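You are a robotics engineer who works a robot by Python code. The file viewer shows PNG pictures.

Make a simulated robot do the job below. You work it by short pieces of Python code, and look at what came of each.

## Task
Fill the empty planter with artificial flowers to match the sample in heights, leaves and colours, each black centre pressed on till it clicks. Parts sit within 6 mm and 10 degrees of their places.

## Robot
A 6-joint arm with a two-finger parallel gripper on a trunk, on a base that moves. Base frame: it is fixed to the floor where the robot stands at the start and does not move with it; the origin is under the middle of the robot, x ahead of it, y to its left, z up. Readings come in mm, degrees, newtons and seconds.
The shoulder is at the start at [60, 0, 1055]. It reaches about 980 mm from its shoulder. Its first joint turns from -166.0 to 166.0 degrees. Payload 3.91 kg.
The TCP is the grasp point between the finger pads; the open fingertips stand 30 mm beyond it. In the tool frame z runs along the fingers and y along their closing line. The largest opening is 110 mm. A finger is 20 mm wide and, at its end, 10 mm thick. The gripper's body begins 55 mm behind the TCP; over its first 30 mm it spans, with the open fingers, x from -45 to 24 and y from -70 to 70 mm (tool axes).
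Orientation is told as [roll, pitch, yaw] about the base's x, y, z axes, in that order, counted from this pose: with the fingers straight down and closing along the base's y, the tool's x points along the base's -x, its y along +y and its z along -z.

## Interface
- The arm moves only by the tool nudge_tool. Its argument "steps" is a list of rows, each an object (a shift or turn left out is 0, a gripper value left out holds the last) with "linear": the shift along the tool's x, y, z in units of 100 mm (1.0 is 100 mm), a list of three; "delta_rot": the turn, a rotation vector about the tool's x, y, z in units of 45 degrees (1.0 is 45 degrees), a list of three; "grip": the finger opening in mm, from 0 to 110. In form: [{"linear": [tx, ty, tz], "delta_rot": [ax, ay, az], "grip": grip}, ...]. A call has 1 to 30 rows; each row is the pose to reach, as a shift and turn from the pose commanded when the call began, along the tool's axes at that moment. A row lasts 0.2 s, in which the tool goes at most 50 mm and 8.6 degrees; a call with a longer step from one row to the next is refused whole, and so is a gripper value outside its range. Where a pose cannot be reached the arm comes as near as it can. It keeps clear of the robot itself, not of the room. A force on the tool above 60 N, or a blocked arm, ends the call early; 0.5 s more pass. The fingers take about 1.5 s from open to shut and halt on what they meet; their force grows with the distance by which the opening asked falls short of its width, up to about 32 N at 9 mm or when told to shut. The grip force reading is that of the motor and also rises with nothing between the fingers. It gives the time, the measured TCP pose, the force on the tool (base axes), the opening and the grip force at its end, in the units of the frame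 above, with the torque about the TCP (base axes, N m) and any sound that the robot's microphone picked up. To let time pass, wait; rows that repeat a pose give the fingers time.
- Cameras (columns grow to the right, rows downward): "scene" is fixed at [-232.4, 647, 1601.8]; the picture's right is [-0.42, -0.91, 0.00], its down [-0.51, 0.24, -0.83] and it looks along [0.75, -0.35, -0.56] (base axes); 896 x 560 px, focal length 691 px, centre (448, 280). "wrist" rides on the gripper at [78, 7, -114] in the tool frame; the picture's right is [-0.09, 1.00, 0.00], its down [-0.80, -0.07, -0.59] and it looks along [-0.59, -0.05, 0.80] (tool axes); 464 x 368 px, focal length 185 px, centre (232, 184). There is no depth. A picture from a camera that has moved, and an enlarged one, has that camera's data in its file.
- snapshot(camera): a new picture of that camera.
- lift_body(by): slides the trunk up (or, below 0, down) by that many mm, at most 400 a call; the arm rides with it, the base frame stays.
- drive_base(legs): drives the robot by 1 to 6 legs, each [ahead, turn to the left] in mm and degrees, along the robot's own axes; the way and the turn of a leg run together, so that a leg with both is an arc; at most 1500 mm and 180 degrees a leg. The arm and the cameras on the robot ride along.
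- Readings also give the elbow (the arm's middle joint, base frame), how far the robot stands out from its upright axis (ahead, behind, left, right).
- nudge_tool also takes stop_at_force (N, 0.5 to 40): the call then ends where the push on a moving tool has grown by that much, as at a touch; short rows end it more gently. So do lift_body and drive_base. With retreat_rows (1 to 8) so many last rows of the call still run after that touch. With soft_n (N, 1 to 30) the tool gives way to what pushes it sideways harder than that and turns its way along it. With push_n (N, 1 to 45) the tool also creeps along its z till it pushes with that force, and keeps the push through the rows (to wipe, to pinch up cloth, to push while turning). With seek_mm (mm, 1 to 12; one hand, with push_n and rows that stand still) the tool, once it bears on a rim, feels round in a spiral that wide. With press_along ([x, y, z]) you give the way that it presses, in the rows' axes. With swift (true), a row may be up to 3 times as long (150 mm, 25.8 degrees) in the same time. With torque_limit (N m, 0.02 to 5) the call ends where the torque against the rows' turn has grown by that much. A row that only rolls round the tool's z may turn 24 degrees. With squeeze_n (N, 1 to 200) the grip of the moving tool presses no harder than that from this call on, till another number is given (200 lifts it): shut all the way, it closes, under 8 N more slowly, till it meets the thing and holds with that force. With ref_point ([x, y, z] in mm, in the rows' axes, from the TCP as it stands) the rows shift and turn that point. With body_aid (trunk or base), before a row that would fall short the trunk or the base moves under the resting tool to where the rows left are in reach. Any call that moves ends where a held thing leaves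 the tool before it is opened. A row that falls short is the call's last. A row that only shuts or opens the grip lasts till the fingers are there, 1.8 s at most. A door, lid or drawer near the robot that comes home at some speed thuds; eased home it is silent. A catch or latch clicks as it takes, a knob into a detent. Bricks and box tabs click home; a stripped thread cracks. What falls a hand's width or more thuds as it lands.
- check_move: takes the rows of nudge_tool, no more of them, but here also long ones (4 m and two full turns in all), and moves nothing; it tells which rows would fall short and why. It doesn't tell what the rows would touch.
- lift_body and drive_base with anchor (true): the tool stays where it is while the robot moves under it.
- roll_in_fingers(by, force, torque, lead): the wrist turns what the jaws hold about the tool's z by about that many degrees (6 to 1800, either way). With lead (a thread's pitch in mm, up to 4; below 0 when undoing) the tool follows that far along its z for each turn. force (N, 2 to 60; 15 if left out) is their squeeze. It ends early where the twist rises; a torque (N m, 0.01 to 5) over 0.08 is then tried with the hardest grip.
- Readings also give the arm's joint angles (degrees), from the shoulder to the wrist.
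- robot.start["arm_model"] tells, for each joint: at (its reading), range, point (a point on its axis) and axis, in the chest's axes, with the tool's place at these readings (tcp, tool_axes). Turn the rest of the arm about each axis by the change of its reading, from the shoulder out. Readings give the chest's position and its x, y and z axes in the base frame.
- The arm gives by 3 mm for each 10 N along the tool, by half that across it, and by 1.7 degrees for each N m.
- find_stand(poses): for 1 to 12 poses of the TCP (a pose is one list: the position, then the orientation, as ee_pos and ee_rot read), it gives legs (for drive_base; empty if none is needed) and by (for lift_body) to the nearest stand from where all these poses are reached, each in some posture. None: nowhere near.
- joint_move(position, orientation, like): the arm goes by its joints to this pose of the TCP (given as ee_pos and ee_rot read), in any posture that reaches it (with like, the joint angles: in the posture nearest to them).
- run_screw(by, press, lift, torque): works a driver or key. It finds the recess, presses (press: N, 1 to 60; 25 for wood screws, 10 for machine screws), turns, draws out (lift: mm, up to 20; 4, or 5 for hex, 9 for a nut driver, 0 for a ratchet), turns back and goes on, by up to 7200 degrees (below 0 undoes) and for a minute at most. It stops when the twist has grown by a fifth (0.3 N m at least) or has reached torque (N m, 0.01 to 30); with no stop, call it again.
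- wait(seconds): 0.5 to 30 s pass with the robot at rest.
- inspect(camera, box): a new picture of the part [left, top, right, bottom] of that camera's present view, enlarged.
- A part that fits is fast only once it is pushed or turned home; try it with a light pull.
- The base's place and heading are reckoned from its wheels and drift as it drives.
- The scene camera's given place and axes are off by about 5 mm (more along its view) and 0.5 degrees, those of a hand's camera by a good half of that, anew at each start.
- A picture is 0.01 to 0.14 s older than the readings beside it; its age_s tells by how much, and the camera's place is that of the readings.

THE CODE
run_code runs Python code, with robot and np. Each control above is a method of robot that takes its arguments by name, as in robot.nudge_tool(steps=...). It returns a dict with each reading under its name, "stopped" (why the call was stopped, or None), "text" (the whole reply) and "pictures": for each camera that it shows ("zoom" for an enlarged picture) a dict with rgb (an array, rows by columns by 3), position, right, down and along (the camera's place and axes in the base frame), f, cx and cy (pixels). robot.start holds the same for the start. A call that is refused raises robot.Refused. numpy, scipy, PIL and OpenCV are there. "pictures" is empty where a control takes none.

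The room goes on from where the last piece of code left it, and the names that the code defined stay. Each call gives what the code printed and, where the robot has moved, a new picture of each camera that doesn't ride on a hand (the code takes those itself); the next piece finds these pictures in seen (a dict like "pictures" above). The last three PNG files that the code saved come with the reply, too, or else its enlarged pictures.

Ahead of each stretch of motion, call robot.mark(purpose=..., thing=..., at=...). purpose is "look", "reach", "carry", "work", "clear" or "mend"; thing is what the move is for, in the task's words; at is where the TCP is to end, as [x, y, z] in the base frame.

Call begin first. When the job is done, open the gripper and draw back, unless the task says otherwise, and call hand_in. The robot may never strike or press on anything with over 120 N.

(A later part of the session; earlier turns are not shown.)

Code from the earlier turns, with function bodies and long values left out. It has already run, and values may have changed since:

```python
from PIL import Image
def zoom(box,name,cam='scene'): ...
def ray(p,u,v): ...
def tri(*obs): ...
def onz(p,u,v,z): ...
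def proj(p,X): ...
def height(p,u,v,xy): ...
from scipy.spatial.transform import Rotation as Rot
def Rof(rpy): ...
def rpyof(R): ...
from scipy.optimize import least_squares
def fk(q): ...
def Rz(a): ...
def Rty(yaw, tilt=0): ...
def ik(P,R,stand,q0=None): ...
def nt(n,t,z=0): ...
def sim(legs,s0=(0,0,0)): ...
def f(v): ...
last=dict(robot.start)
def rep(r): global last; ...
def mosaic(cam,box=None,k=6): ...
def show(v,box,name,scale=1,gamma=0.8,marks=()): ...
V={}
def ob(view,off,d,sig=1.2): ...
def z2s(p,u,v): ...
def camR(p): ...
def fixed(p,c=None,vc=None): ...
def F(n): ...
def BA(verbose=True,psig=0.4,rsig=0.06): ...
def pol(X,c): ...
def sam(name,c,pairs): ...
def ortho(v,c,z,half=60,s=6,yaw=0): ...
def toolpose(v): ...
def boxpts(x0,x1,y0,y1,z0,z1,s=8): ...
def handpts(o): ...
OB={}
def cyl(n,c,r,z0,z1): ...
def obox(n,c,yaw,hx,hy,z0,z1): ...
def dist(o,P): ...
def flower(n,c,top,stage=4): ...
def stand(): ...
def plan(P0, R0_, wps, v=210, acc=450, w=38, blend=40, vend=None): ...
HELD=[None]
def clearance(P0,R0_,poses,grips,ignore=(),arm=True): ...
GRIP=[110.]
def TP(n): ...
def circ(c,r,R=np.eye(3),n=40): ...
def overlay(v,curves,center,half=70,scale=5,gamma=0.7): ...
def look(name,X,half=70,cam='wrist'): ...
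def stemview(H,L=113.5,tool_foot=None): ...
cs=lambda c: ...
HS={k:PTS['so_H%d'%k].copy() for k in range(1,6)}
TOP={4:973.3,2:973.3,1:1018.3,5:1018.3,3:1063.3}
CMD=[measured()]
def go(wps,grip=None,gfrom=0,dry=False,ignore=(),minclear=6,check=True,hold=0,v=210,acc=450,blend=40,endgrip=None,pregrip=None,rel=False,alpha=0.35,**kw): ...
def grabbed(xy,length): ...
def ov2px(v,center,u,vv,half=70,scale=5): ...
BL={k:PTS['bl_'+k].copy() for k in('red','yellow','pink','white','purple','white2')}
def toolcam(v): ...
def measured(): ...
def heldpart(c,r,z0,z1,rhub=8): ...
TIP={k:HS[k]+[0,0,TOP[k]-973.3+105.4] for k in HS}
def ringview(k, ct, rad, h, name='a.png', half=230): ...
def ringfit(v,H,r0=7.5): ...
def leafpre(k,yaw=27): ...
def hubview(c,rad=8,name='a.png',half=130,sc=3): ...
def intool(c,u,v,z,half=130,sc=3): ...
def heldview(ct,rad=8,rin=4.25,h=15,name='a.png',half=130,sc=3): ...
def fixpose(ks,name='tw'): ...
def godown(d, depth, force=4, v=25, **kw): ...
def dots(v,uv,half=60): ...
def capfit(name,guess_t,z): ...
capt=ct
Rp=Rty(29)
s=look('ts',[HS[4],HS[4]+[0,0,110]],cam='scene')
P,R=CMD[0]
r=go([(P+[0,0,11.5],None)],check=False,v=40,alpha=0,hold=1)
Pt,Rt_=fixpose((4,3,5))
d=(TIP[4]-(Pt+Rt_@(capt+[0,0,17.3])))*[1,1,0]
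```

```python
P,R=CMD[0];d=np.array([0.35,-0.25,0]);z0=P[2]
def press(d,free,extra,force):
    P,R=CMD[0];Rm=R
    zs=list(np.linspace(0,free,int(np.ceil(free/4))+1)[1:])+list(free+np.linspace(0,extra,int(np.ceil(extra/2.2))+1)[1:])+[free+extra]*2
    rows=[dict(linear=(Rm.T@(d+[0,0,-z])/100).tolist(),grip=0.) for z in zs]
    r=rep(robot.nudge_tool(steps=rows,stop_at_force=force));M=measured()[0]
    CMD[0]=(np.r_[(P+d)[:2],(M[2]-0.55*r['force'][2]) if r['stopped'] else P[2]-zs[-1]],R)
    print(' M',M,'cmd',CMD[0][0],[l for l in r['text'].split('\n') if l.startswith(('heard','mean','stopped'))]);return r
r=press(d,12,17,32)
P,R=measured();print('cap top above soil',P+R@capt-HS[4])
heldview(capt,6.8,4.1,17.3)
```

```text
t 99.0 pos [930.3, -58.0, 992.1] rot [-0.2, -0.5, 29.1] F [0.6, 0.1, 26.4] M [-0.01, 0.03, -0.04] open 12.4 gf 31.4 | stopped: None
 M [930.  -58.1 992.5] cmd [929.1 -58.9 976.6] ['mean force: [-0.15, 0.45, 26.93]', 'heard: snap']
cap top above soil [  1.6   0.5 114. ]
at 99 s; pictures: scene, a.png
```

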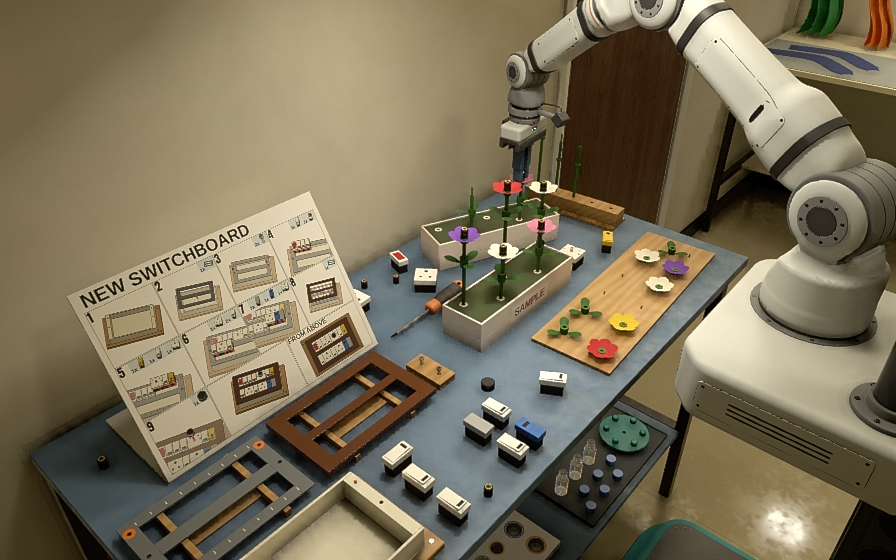

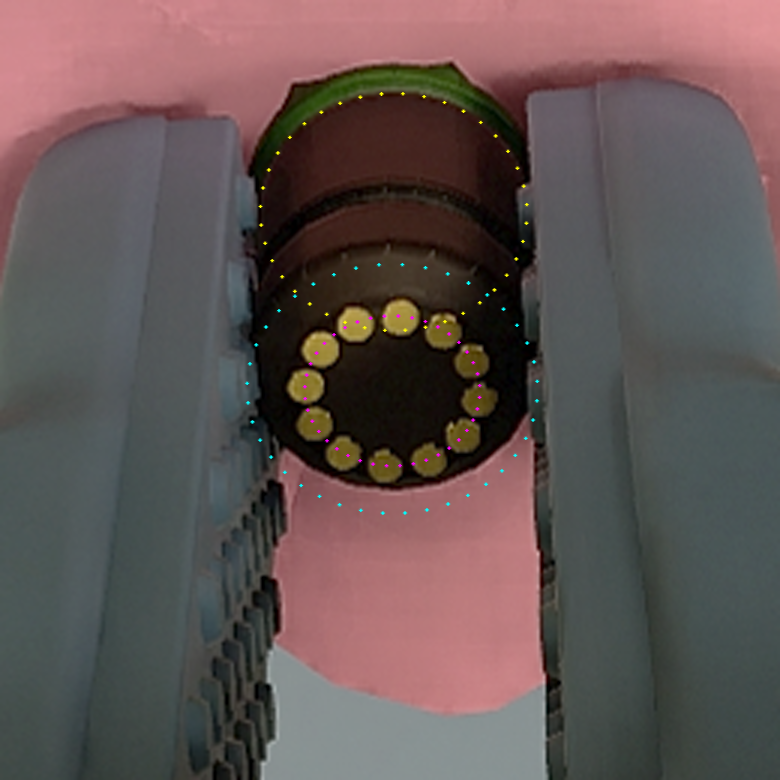

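```python
def lift(dz,v=25,hold=3):
    P,R=CMD[0];n=max(1,int(np.ceil(abs(dz)/(v*0.2))));zs=list(dz*np.sin(np.linspace(0,np.pi/2,n+2)[1:]))+[dz]*hold
    r=robot.nudge_tool(steps=[dict(linear=(R.T@np.array([0,0,z])/100).tolist(),grip=GRIP[0]) for z in zs]);rep(r)
    CMD[0]=(P+[0,0,dz],R);print(' cmd z',round(CMD[0][0][2],2),[l for l in r['text'].split('\n') if l.startswith(('heard','mean','stopped'))]);return r
robot.mark(purpose='work',thing='black centre of the pink flower, light pull to check',at=(HS[4]+[0,0,115]-Rp@capt).round().tolist())
r=lift(15)
```

```text
t 100.5 pos [929.8, -58.5, 992.4] rot [-0.1, 0.1, 29.1] F [0.2, -0.1, 3.7] M [0.01, 0.02, 0.0] open 12.3 gf 32.0 | stopped: None
 cmd z 991.61 ['mean force: [0.36, 0.03, 3.7]', 'heard: pop']
at 101 s; pictures: scene
```

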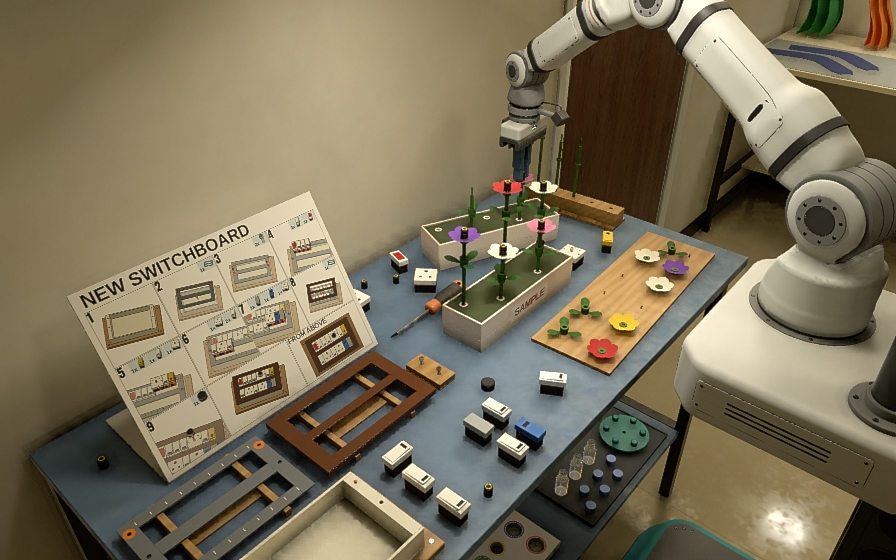

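```python
heldview(capt,6.8,4.1,17.3)
bot=ringview(4,capt,6.8,17.3,name='b.png')
Pt,Rt_=fixpose((4,3,5));print(Pt,CMD[0][0])
```

```text
bottom - tip [ 0.4  0.6 -8.5]
[([-1.49, 0.47], 27), ([-1.48, 0.45], 34), ([-1.54, 0.54], 65)]
[929.8 -58.  992.5] [929.1 -58.9 991.6]
at 101 s; pictures: a.png, b.png
```

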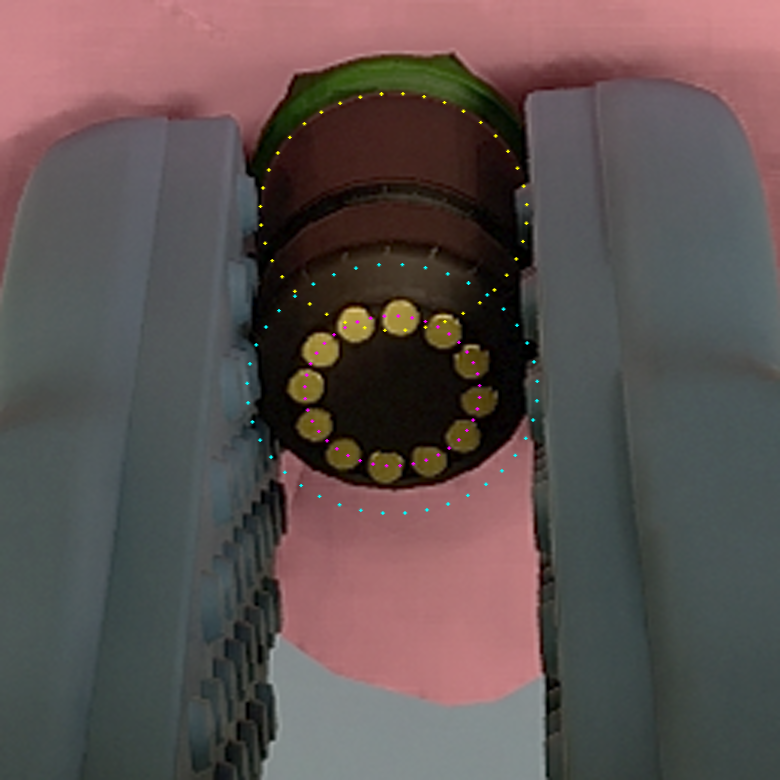

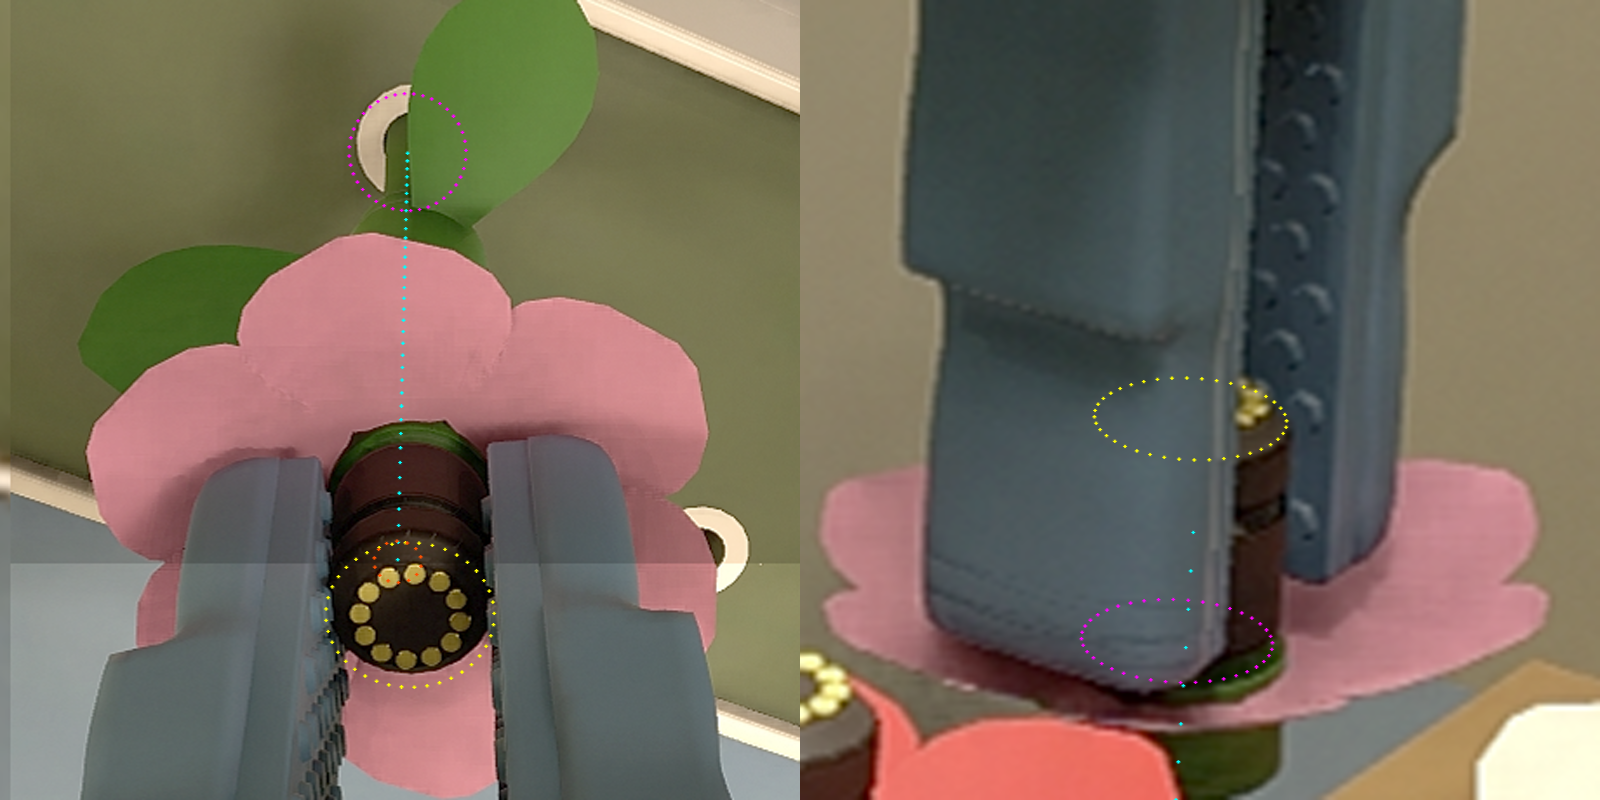

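```python
s=look('ts',[HS[1],HS[3],HS[4]],cam='scene')
with np.printoptions(precision=2):
    for k in (1,3): print(k,ringfit(s,HS[k]),ringfit(F('s1'),HS[k]))
robot.mark(purpose='mend',thing='black centre of the pink flower, lifted clear and set back on',at=(HS[4]+[0,0,114.3]-Rp@capt).round().tolist())
P,R=CMD[0]
rows=[dict(linear=(R.T@np.array([0,0,z])/100).tolist(),grip=0.) for z in (4,9,12,13,12,9,6,3.5,2.2,2.2)]+[dict(linear=(R.T@np.array([0,0,2.2])/100).tolist(),grip=18.)]
r=rep(robot.nudge_tool(steps=rows));print(r['text']);GRIP[0]=18;CMD[0]=(P+[0,0,2.2],R);HELD[0]=None
heldview(capt,6.8,4.1,17.3)
```

```text
1 (array([-0.04, -0.08,  0.  ]), np.float64(7.522240039877859), 72) (array([-0.17, -0.05,  0.  ]), np.float64(7.523930736829206), 72)
3 (array([-0.17, -0.05,  0.  ]), np.float64(7.5369970022462685), 72) (array([-0.31, -0.02,  0.  ]), np.float64(7.519116691585623), 72)
t 103.0 pos [930.8, -59.0, 994.2] rot [-0.1, 0.2, 29.1] F [0.2, 0.9, 1.0] M [-0.04, 0.02, 0.02] open 17.5 gf 0.1 | stopped: None
clock: 103.0
ee_pos: [930.8, -59.0, 994.2]
ee_rot: [-0.1, 0.2, 29.1]
force: [0.2, 0.9, 1.0]
mean force: [0.38, -0.03, 0.31]
torque: [-0.04, 0.02, 0.02]
opening: 17.5
grip_force: 0.1
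joint angles: [16.1, 53.6, 0.0, 73.0, -0.1, 53.5, -20.2]
elbow: [614.2, -107.3, 1391.2]
joints allow a turn about the tool's z of: [190.0, -150.0]
trunk travel left (down, up): [-608.0, 2.0]
robot x, y, heading: [221.1, -184.6, 24.8]
stands out: [752.0, 260.0, 263.0, 263.0]
chest position: [219.1, -184.2, 1183.3]
chest axes: [[0.907, 0.4211, -0.0002], [-0.4211, 0.907, 0.0], [0.0002, 0.0001, 1.0]]
at 103 s; pictures: scene, a.png
```

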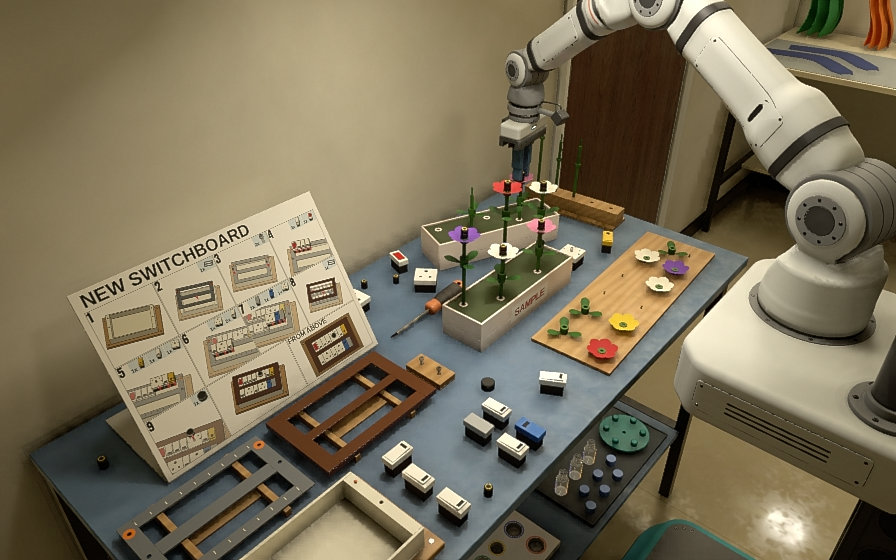

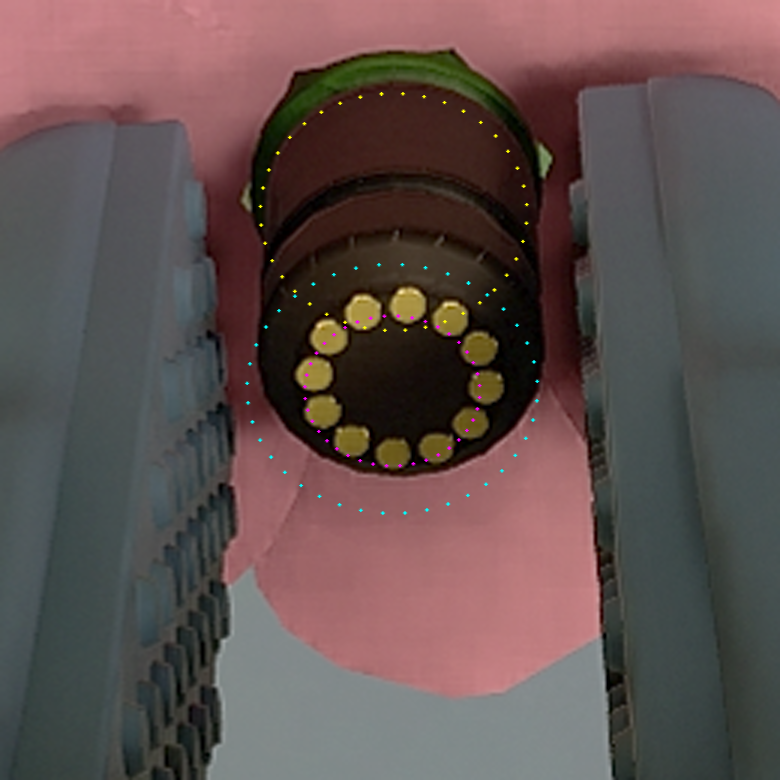

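```python
robot.mark(purpose='work',thing='black centre of the pink flower, pressed on till it clicks',at=(HS[4]+[0,0,144.3]).round().tolist())
P,R=CMD[0];d=R@np.array([0,0.1,0])
rows=[dict(linear=(R.T@(d+[0,0,z])/100).tolist(),grip=g) for z,g in ((5,18),(11,18),(13,18),(13,0))]
r=rep(robot.nudge_tool(steps=rows));GRIP[0]=0;CMD[0]=(P+d+[0,0,13],R)
r=press(np.zeros(3),4,15,30)
s=look('ts',[TIP[4]],cam='scene');Image.fromarray(overlay(s,[circ(HS[4]+[0,0,114.3],4.1)],TIP[4],half=90,scale=4)).save('a.png')
```

```text
t 104.6 pos [929.7, -57.3, 1007.2] rot [-0.1, 0.2, 29.1] F [-0.2, -0.2, 1.4] M [0.01, 0.02, 0.03] open 0.2 gf 25.6 | stopped: None
t 107.1 pos [933.7, -57.5, 1005.4] rot [-0.4, -0.5, 29.0] F [-0.7, -0.3, 5.8] M [-0.04, 0.06, 0.0] open 0.2 gf 25.3 | stopped: stopped in row 10: the force on the tool changed by as much as was asked; the commanded pose now lies on the row's line, as far along as the tool got
 M [ 934.4  -57.9 1006. ] cmd [ 929.   -58.8 1002.8] ['mean force: [-0.27, -0.04, 31.61]', 'heard: snap', "stopped in row 10: the force on the tool changed by as much as was asked; the commanded pose now lies on the row's line, as far along as the tool got"]
at 107 s; pictures: scene, a.png
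```

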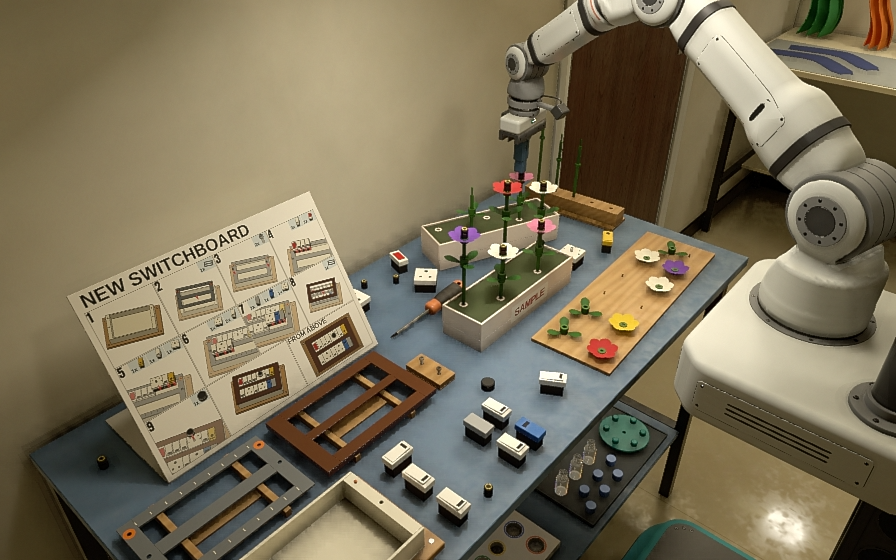

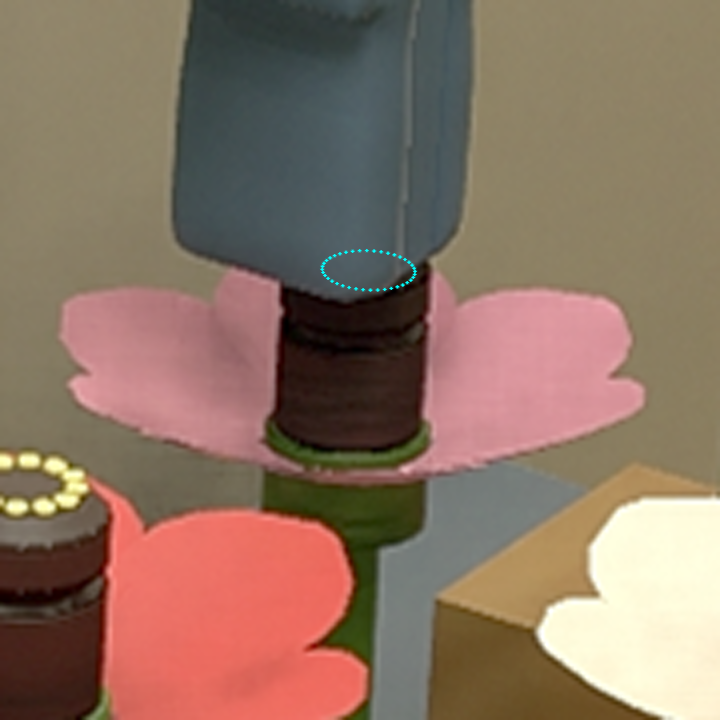

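```python
robot.mark(purpose='work',thing='black centre of the pink flower, light pull to check',at=(HS[4]+[0,0,139]).round().tolist())
CMD[0]=(measured()[0]+[0,0,-2.5],measured()[1]);P,R=CMD[0]
r=go([(P+[0,0,5],None,2),(np.r_[HS[4][:2],1009.5],Rty(29))],check=False,v=30,acc=150,endgrip=19,alpha=0.3)
w=look('tw',[HS[4]+[0,0,114.3],HS[4]],half=130);P,R=measured();g=R.T@(HS[4]+[0,0,114.3]-P);print(g)
ct,rr=capfit('tw',g,g[2]);Pt,Rt_=fixpose((4,3,5));print('cap',Pt+Rt_@ct-HS[4])
s=look('ts',[TIP[4]],cam='scene')
Image.fromarray(np.hstack([overlay(s,[circ(HS[4]+[0,0,114.3],4.1)],TIP[4],half=90,scale=4),overlay(w,[circ(HS[4]+[0,0,114.3],4.1)],TIP[4],half=120,scale=3)])).save('a.png')
```

```text
t 108.7 pos [927.5, -58.7, 1009.1] rot [0.3, 0.2, 29.1] F [0.0, -0.3, 0.1] M [0.01, -0.01, 0.01] open 19.1 gf 0.1 | stopped: None
 cam-based [ 928.04  -58.94 1010.11] err [-1.11 -0.22  0.61] rot err [0.19 0.37 0.02] M-cmd [-0.78 -0.15  0.42]
[-1.2 -0.6 37. ]
dots 5 centre [-1.18, -0.34] r 4.079 res 0.01
[([0.23, -0.17], 28), ([0.52, -0.09], 32), ([0.34, -0.45], 63)]
cap [ -0.1   0.3 114.7]
at 109 s; pictures: scene, a.png
```

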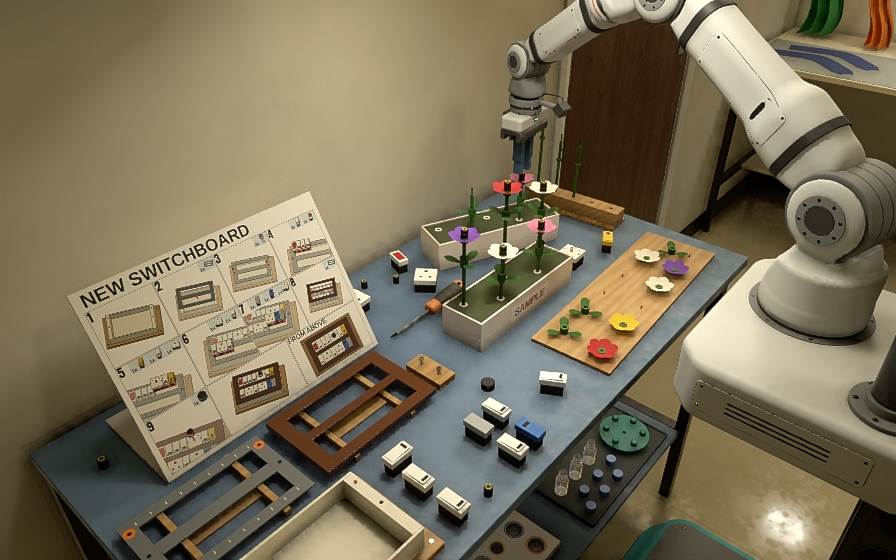

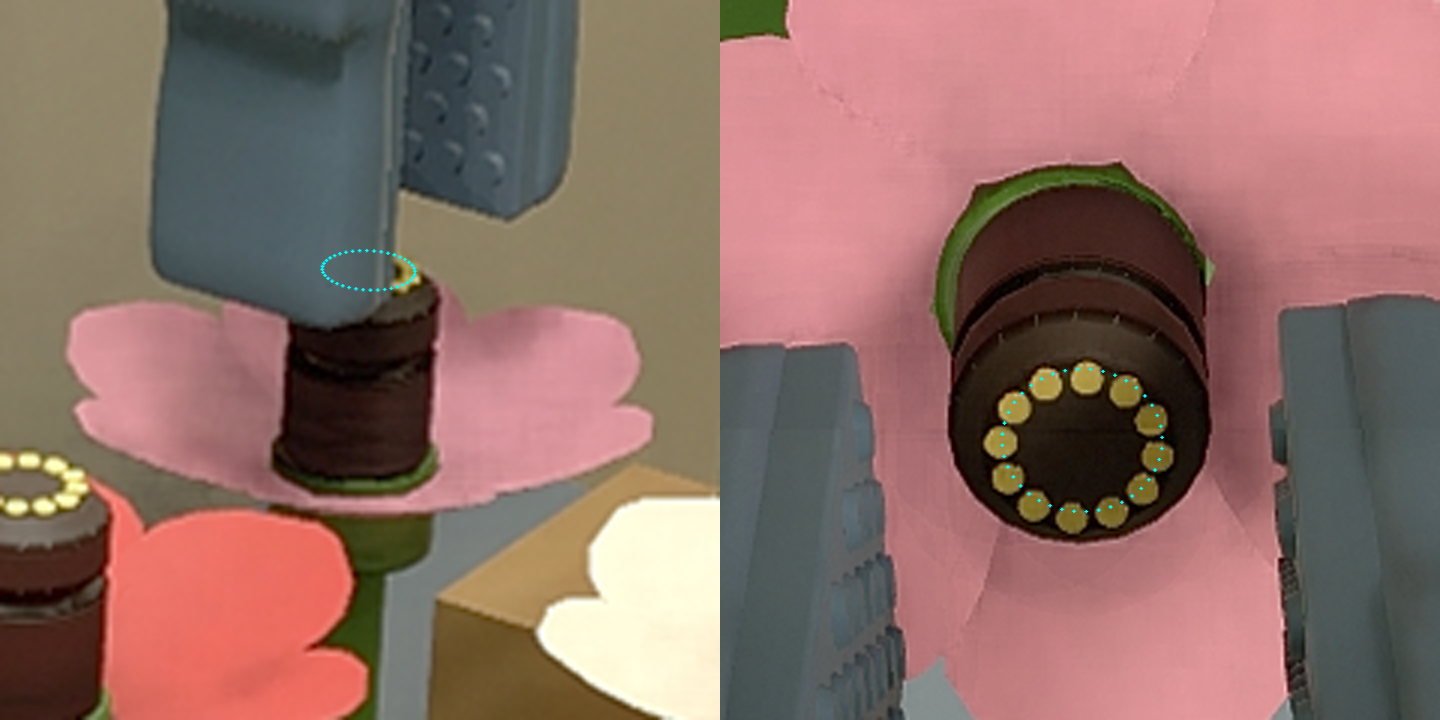

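```python
P,R=CMD[0]
r=go([(P+R@np.array([-0.8,0,13.8]),None)],check=False,v=40,acc=200,endgrip=0,squeeze_n=4,alpha=0)
def stemshot(k,zs=(37,),half=110):
    c=HS[k]+[0,0,TOP[k]-973.3]
    s=look('ts',[c+[0,0,37],c+[0,0,114]],cam='scene')
    return overlay(s,[circ(c+[0,0,37],6),circ(c+[0,0,57],8),circ(c+[0,0,86.4],7.5)],c+[0,0,75],half=125,scale=3)
a=stemshot(4)
r=lift(3,v=10,hold=2)
b=stemshot(4);Image.fromarray(np.hstack([a,b])).save('a.png')
```

```text
t 111.2 pos [929.7, -57.1, 996.3] rot [0.3, 0.3, 29.1] F [0.4, -0.4, 0.3] M [0.03, -0.01, 0.0] open 13.2 gf 3.7 | stopped: None
 cam-based [929.54 -57.93 996.56] err [0.05 0.45 0.68] rot err [0.01 0.33 0.09] M-cmd [0.05 0.45 0.68]
t 112.3 pos [929.7, -58.2, 999.4] rot [0.3, 0.2, 29.1] F [-0.1, 0.3, 0.4] M [0.0, -0.05, -0.06] open 13.3 gf 3.4 | stopped: None
 cmd z 998.88 ['mean force: [0.18, -0.19, 0.01]']
at 112 s; pictures: scene, a.png
```

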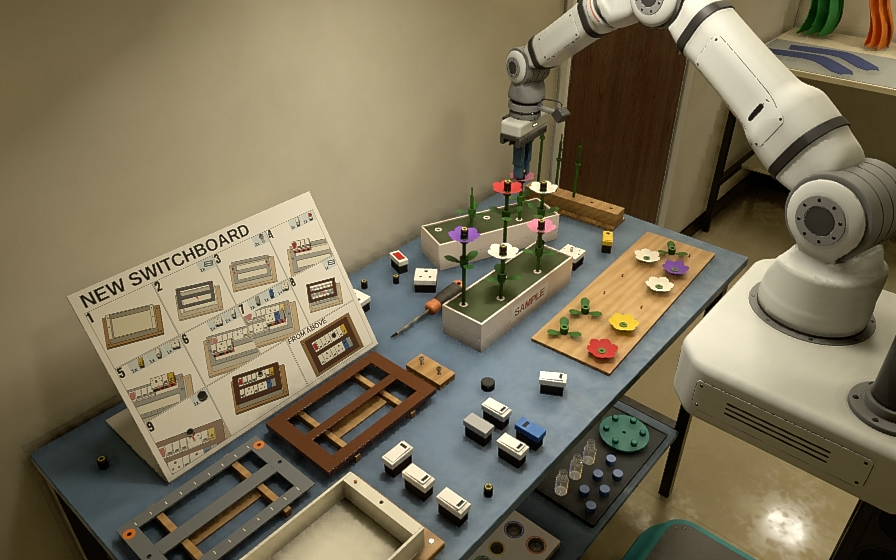

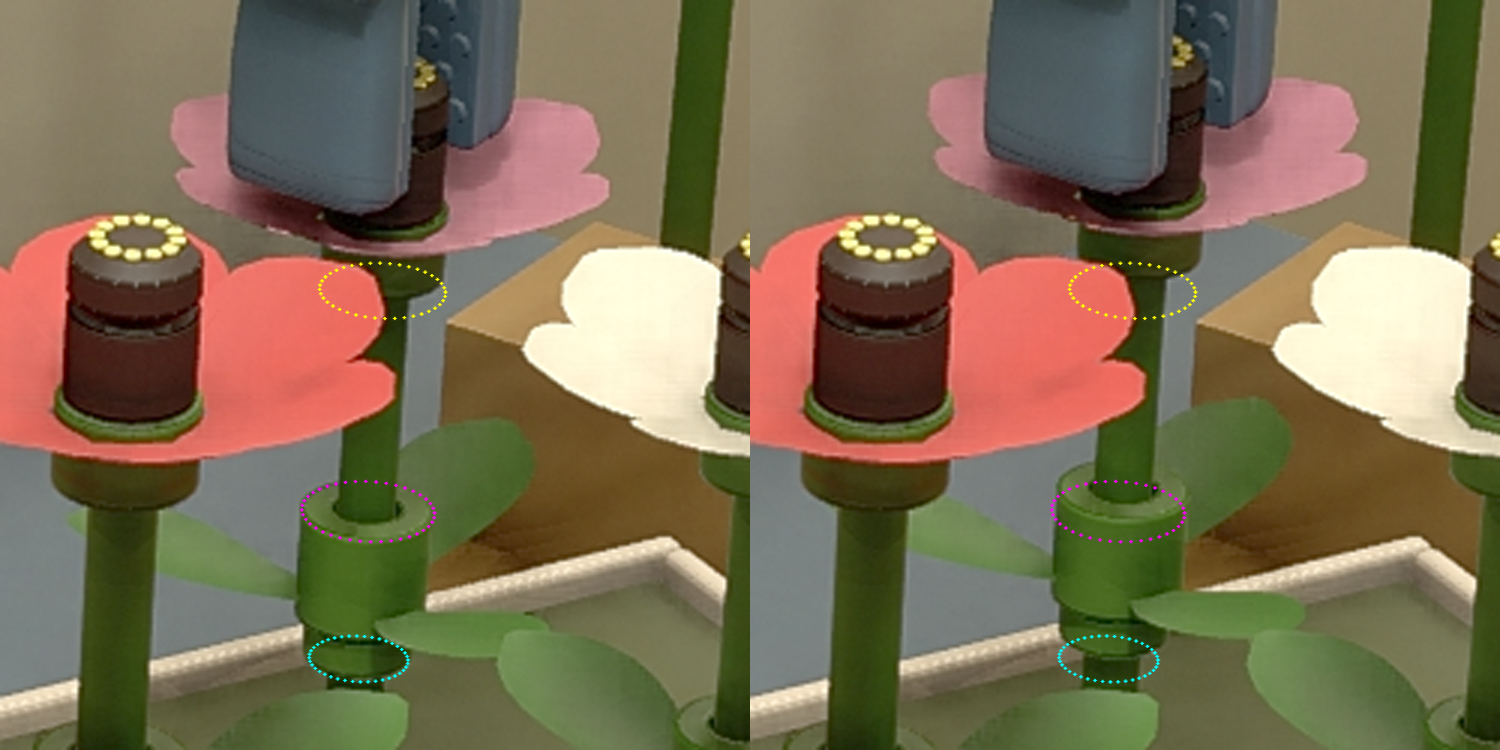

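```python
P,R=CMD[0]
robot.mark(purpose='clear',thing='pink flower',at=(P+[0,0,60]).round().tolist())
r=go([(P+[0,0,-3.2],None)],check=False,v=15,acc=100,endgrip=20,alpha=0)
flower('f4',HS[4],TOP[4],4);P,R=CMD[0]
Rg=Rty(-1.5);Pg=BL['white']-Rg@[0,0,26.5]
robot.mark(purpose='reach',thing='white blossom for the short stem',at=Pg.round().tolist())
r=go([(P+[0,0,60],None,35),(np.array([740,-190,1030]),Rg,110),(Pg+[0,0,110],Rg,70),(Pg+[0,0,17],Rg)],ignore=('f4','Bwhite'),hold=1,alpha=0.15,grip=64,gfrom=3,squeeze_n=200)
w=hubview(BL['white'],7.5,half=280,sc=1.6)
```

```text
t 113.4 pos [928.1, -58.3, 995.5] rot [0.3, 0.3, 29.1] F [0.1, 0.3, 0.6] M [-0.01, 0.02, 0.02] open 20.5 gf 0.0 | stopped: None
 cam-based [928.29 -58.27 996.01] err [-1.2   0.11  0.33] rot err [0.08 0.27 0.12] M-cmd [-1.2   0.11  0.33]
rows 17 clear [('Bpurple', 12), ('board', 23), ('table', 33), ('s_white2:blossom', 40), ('s_white2:cap', 58)] ik err 0.0 elbow 73..133 j6 -20..-4
t 117.1 pos [638.8, -222.8, 857.7] rot [-0.2, 0.1, -1.6] F [-0.1, 0.2, -0.3] M [0.0, -0.01, -0.01] open 63.8 gf 0.1 | stopped: None
 cam-based [ 638.58 -222.54  858.23] err [-0.49  0.31  1.26] rot err [-0.25  0.13 -0.1 ] M-cmd [-0.42  0.26  1.07]
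predicted in tool [-0.8 -0.3 44.8]
at 117 s; pictures: scene, a.png
```

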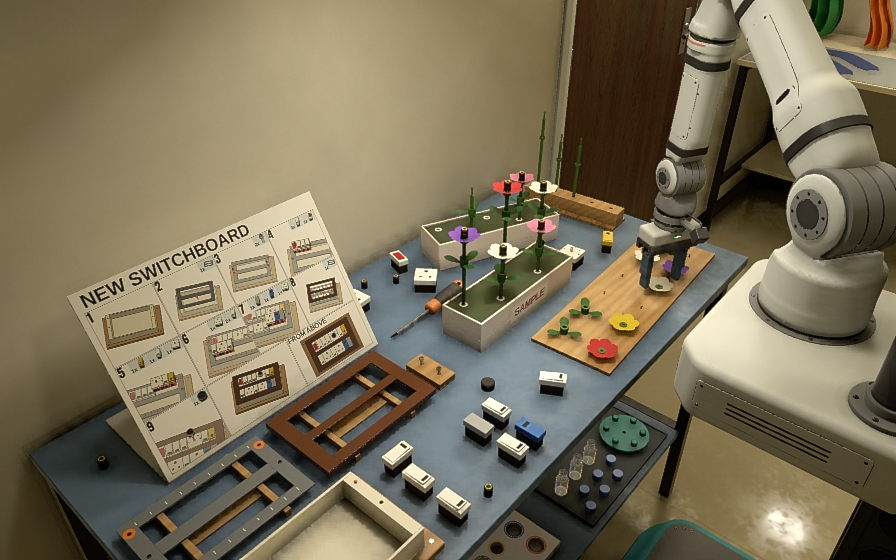

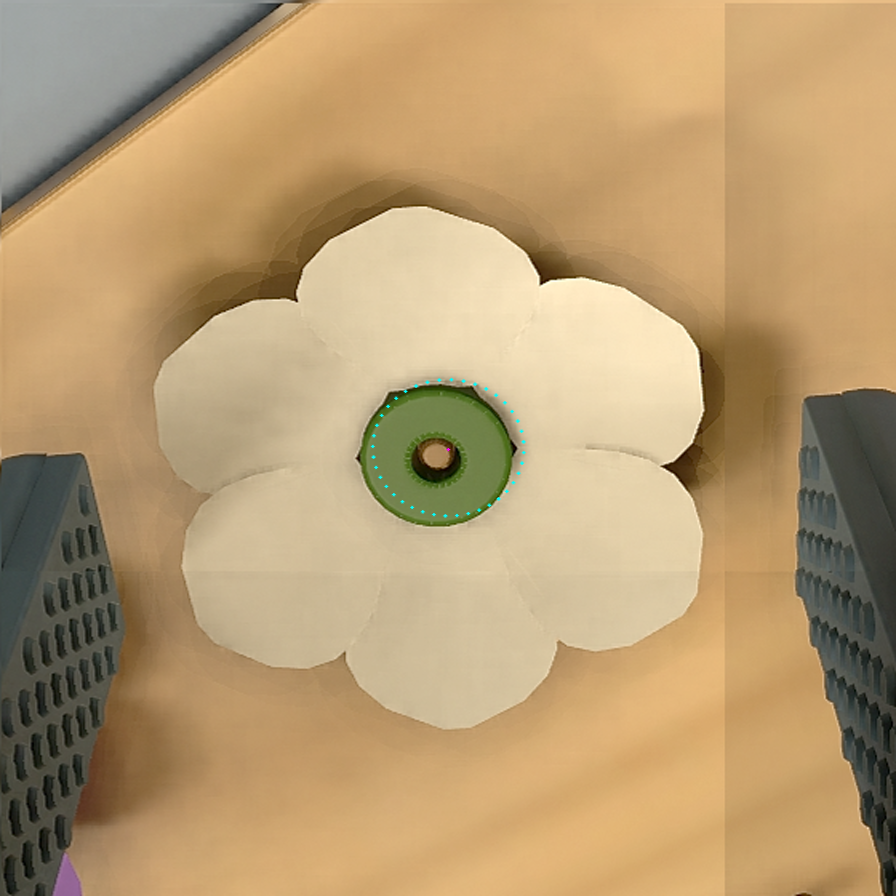

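```python
ht=intool(BL['white'],435,459,44.5,280,1.6);print(ht)
P,R=CMD[0];CMD[0]=(np.r_[0.5*(P[:2]+(BL['white']-R@ht)[:2]),P[2]+0.5],R);P,R=CMD[0]
blt=np.array([-0.4,-0.15,26.8])
r=go([(P+R@(ht-blt),None)],check=False,v=50,acc=200,hold=1,endgrip=0,squeeze_n=10,alpha=0.1)
heldview(blt,7.5,2.4,10,half=280,sc=1.6)
```

```text
[-1.6 -1.7 44.5]
t 119.7 pos [638.9, -223.3, 839.4] rot [-0.1, 0.1, -1.6] F [0.5, -0.6, 0.7] M [0.02, 0.03, -0.01] open 49.0 gf 8.2 | stopped: None
 cam-based [ 639.36 -223.7   839.99] err [-0.04 -0.17  0.02] rot err [-0.09  0.1  -0.02] M-cmd [-0.03 -0.16  0.02]
  ['mean force: [-0.08, 0.01, -0.1]']
at 120 s; pictures: scene, a.png
```

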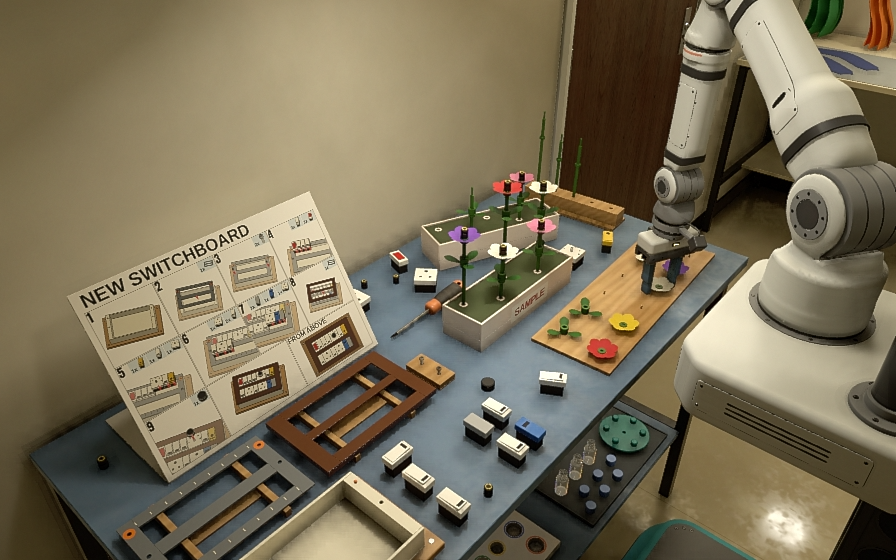

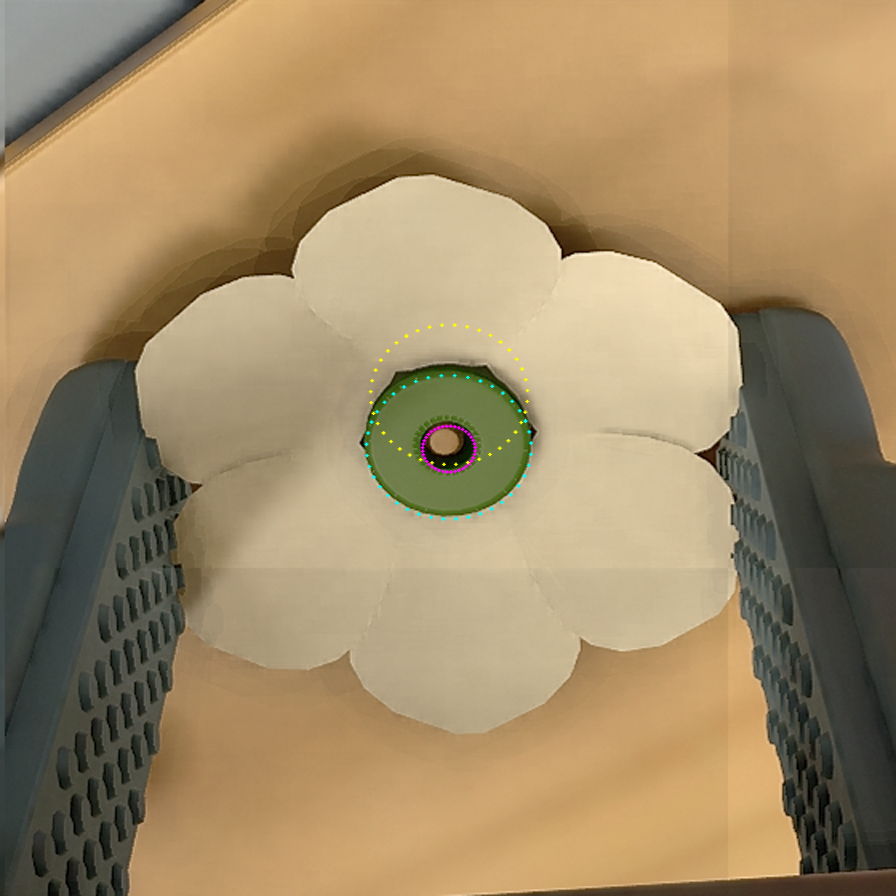

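```python
def notchfit(px,hubpx,ct,rn=None,half=280,sc=1.6):
    tc=toolcam(V['tw']);U=np.array([ov2px(tc,ct,u,v,half,sc) for u,v in px+[hubpx]])
    X0=np.array([onz(tc,u,v,ct[2]-5) for u,v in U[:-1]])-ct;k=np.round((np.degrees(np.arctan2(X0[:,1],X0[:,0]))-30)/60)
    def f(x):
        Rr=Rot.from_rotvec(np.radians(x[3:6])).as_matrix();r_=x[6] if rn is None else rn[0];h=x[7] if rn is None else rn[1]
        Q=np.array([[r_*np.cos(np.radians(30+60*i)),r_*np.sin(np.radians(30+60*i)),-h] for i in k]+[[0,0,0]])@Rr.T+x[:3]
        e=np.ravel([proj(tc,q) for q in Q]-U)
        return np.r_[e,x[3:5]/1.5] if rn is not None else np.r_[e,(x[2]-ct[2])*20,x[3:5]*5]
    s=least_squares(f,np.r_[ct,0,0,0,23,5][:8 if rn is None else 6]);print(np.round(s.x,2).tolist(),'rms',np.sqrt(np.mean(s.fun**2)).round(2));return s.x
x=notchfit([(299,282),(566,267),(697,459),(578,645),(348,657),(201,489)],(449,450),blt);RN=x[6:8]
x=notchfit([(294,276),(562,259),(698,454),(580,637),(351,649),(200,483)],(448,443),blt,RN)
blt=x[:3];HELD[0]=heldpart(blt,29,-6,10);del OB['Bwhite']
P=CMD[0][0]
Rp=Rty(-6.2);Pp=TIP[2]+[0,0,10+4]-Rp@blt
robot.mark(purpose='carry',thing='white blossom onto the short stem',at=(HS[2]+[0,0,96.4]-Rp@blt).round().tolist())
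r=go([(P+[0,0,120],None,90),(np.array([830,-110,1095]),Rp,130),(Pp+[0,0,68],Rp,48),(Pp,Rp)],ignore=('board','f2'),hold=1,alpha=0.1)
bot=ringview(2,blt,7.5,10)
Pt,Rt_=fixpose((2,1,3));d=(TIP[2]-(Pt+Rt_@(blt+[0,0,10])))*[1,1,0];print('correction',np.round(d,2),'cmd',np.round(CMD[0][0]-Pt,2))
```

```text
[-0.47, -0.2, 26.8, -0.0, -0.14, 1.09, 22.19, 4.52] rms 0.69
[0.09, -0.15, 27.05, -1.37, -0.18, 0.23] rms 0.48
rows 19 clear [('table', 12), ('Bpurple', 16), ('s_white2:blossom', 40), ('s_white2:cap', 48), ('Bwhite2', 51)] ik err 0.0 elbow 66..132 j6 -8..25
t 123.8 pos [924.8, 63.1, 1005.7] rot [-0.3, 0.3, -6.3] F [0.6, 0.1, -0.3] M [0.0, 0.0, 0.0] open 49.0 gf 8.0 | stopped: None
 cam-based [ 924.98   62.71 1006.01] err [0.72 0.89 0.81] rot err [-0.17  0.29 -0.04] M-cmd [0.65 0.8  0.73]
bottom - tip [0.5 0.8 4.8]
[([1.06, -1.15], 41), ([1.4, -0.39], 70), ([1.29, -1.17], 21)]
correction [ 0.6 -1.2 -0. ] cmd [ 0.5 -1.2 -0.6]
at 124 s; pictures: scene, a.png
```

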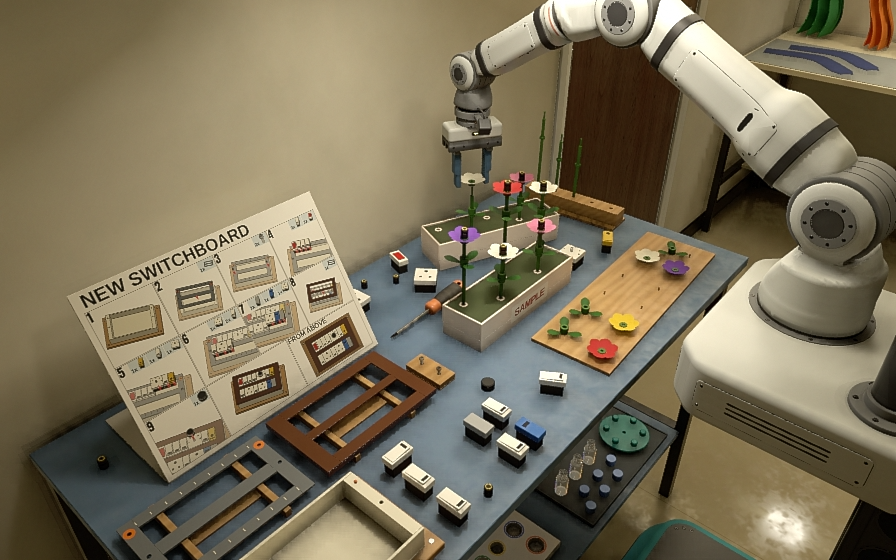

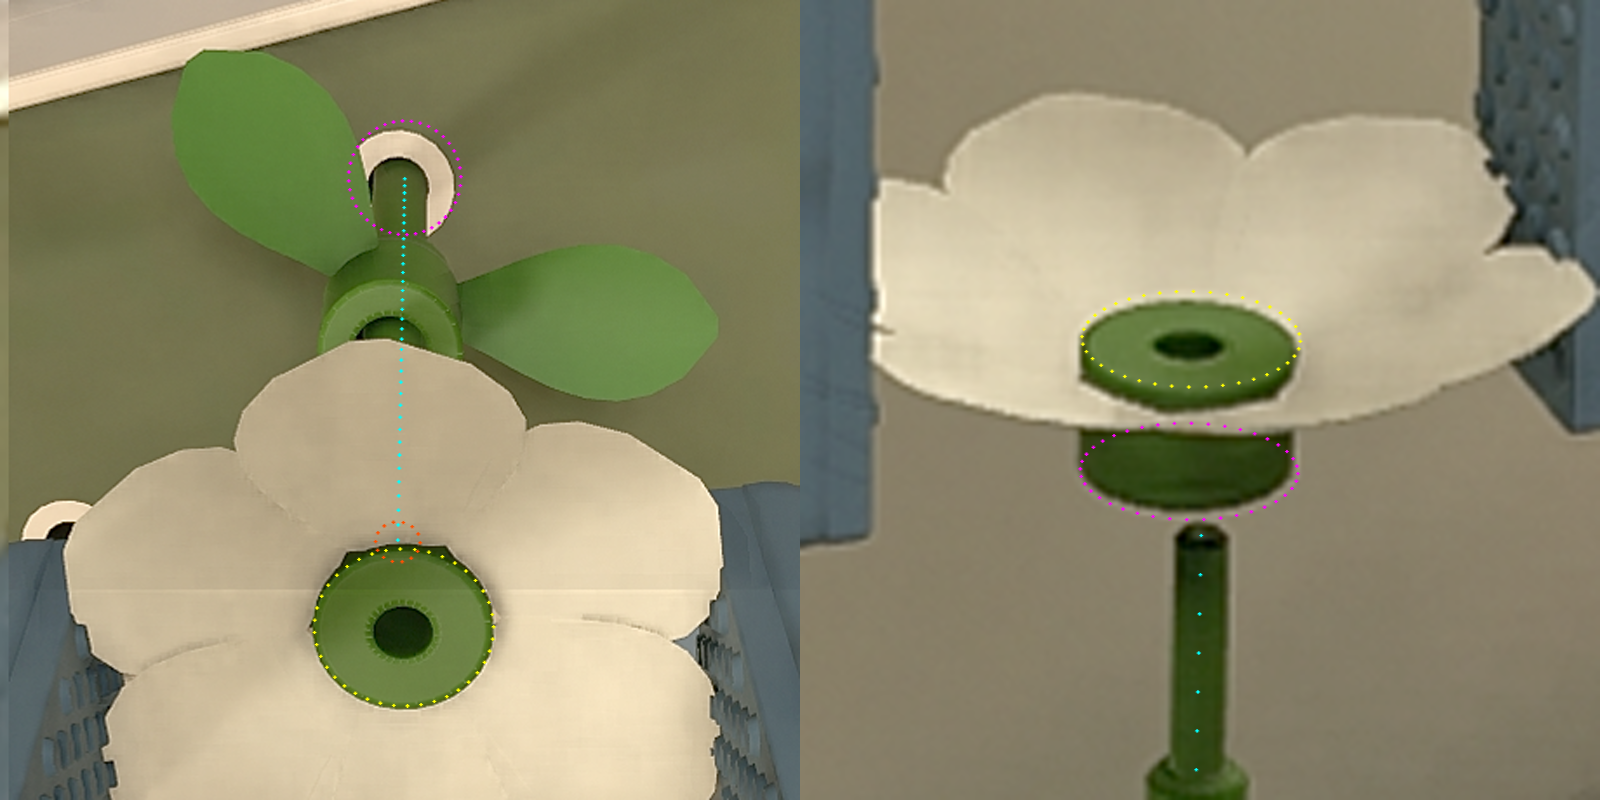

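```python
d=np.array([0.5,-1.55,0]);CMD[0]=(np.r_[(TIP[2]-d-Rp@(blt+[0,0,10]))[:2],CMD[0][0][2]+0.5],CMD[0][1])
r=godown(d,25,force=2.5,v=20)
P,R=measured();print('hub top above soil',P+R@blt-HS[2])
heldview(blt,7.5,2.4,10,half=280,sc=1.6)
```

```text
t 126.0 pos [926.1, 60.5, 981.3] rot [-0.3, 0.3, -6.3] F [0.3, -0.3, 0.1] M [-0.01, -0.02, 0.02] open 49.0 gf 8.4 | stopped: stopped in row 7: the force on the tool changed by as much as was asked; the commanded pose now lies on the row's line, as far along as the tool got
 cam-based [925.65  60.2  982.39] err [ 1.39 -1.62  1.61] rot err [-0.17  0.31 -0.08] M-cmd [0. 0. 0.]
  ["stopped in row 7: the force on the tool changed by as much as was asked; the commanded pose now lies on the row's line, as far along as the tool got"]
hub top above soil [ 1.2 -1.7 96.6]
at 126 s; pictures: scene, a.png
```

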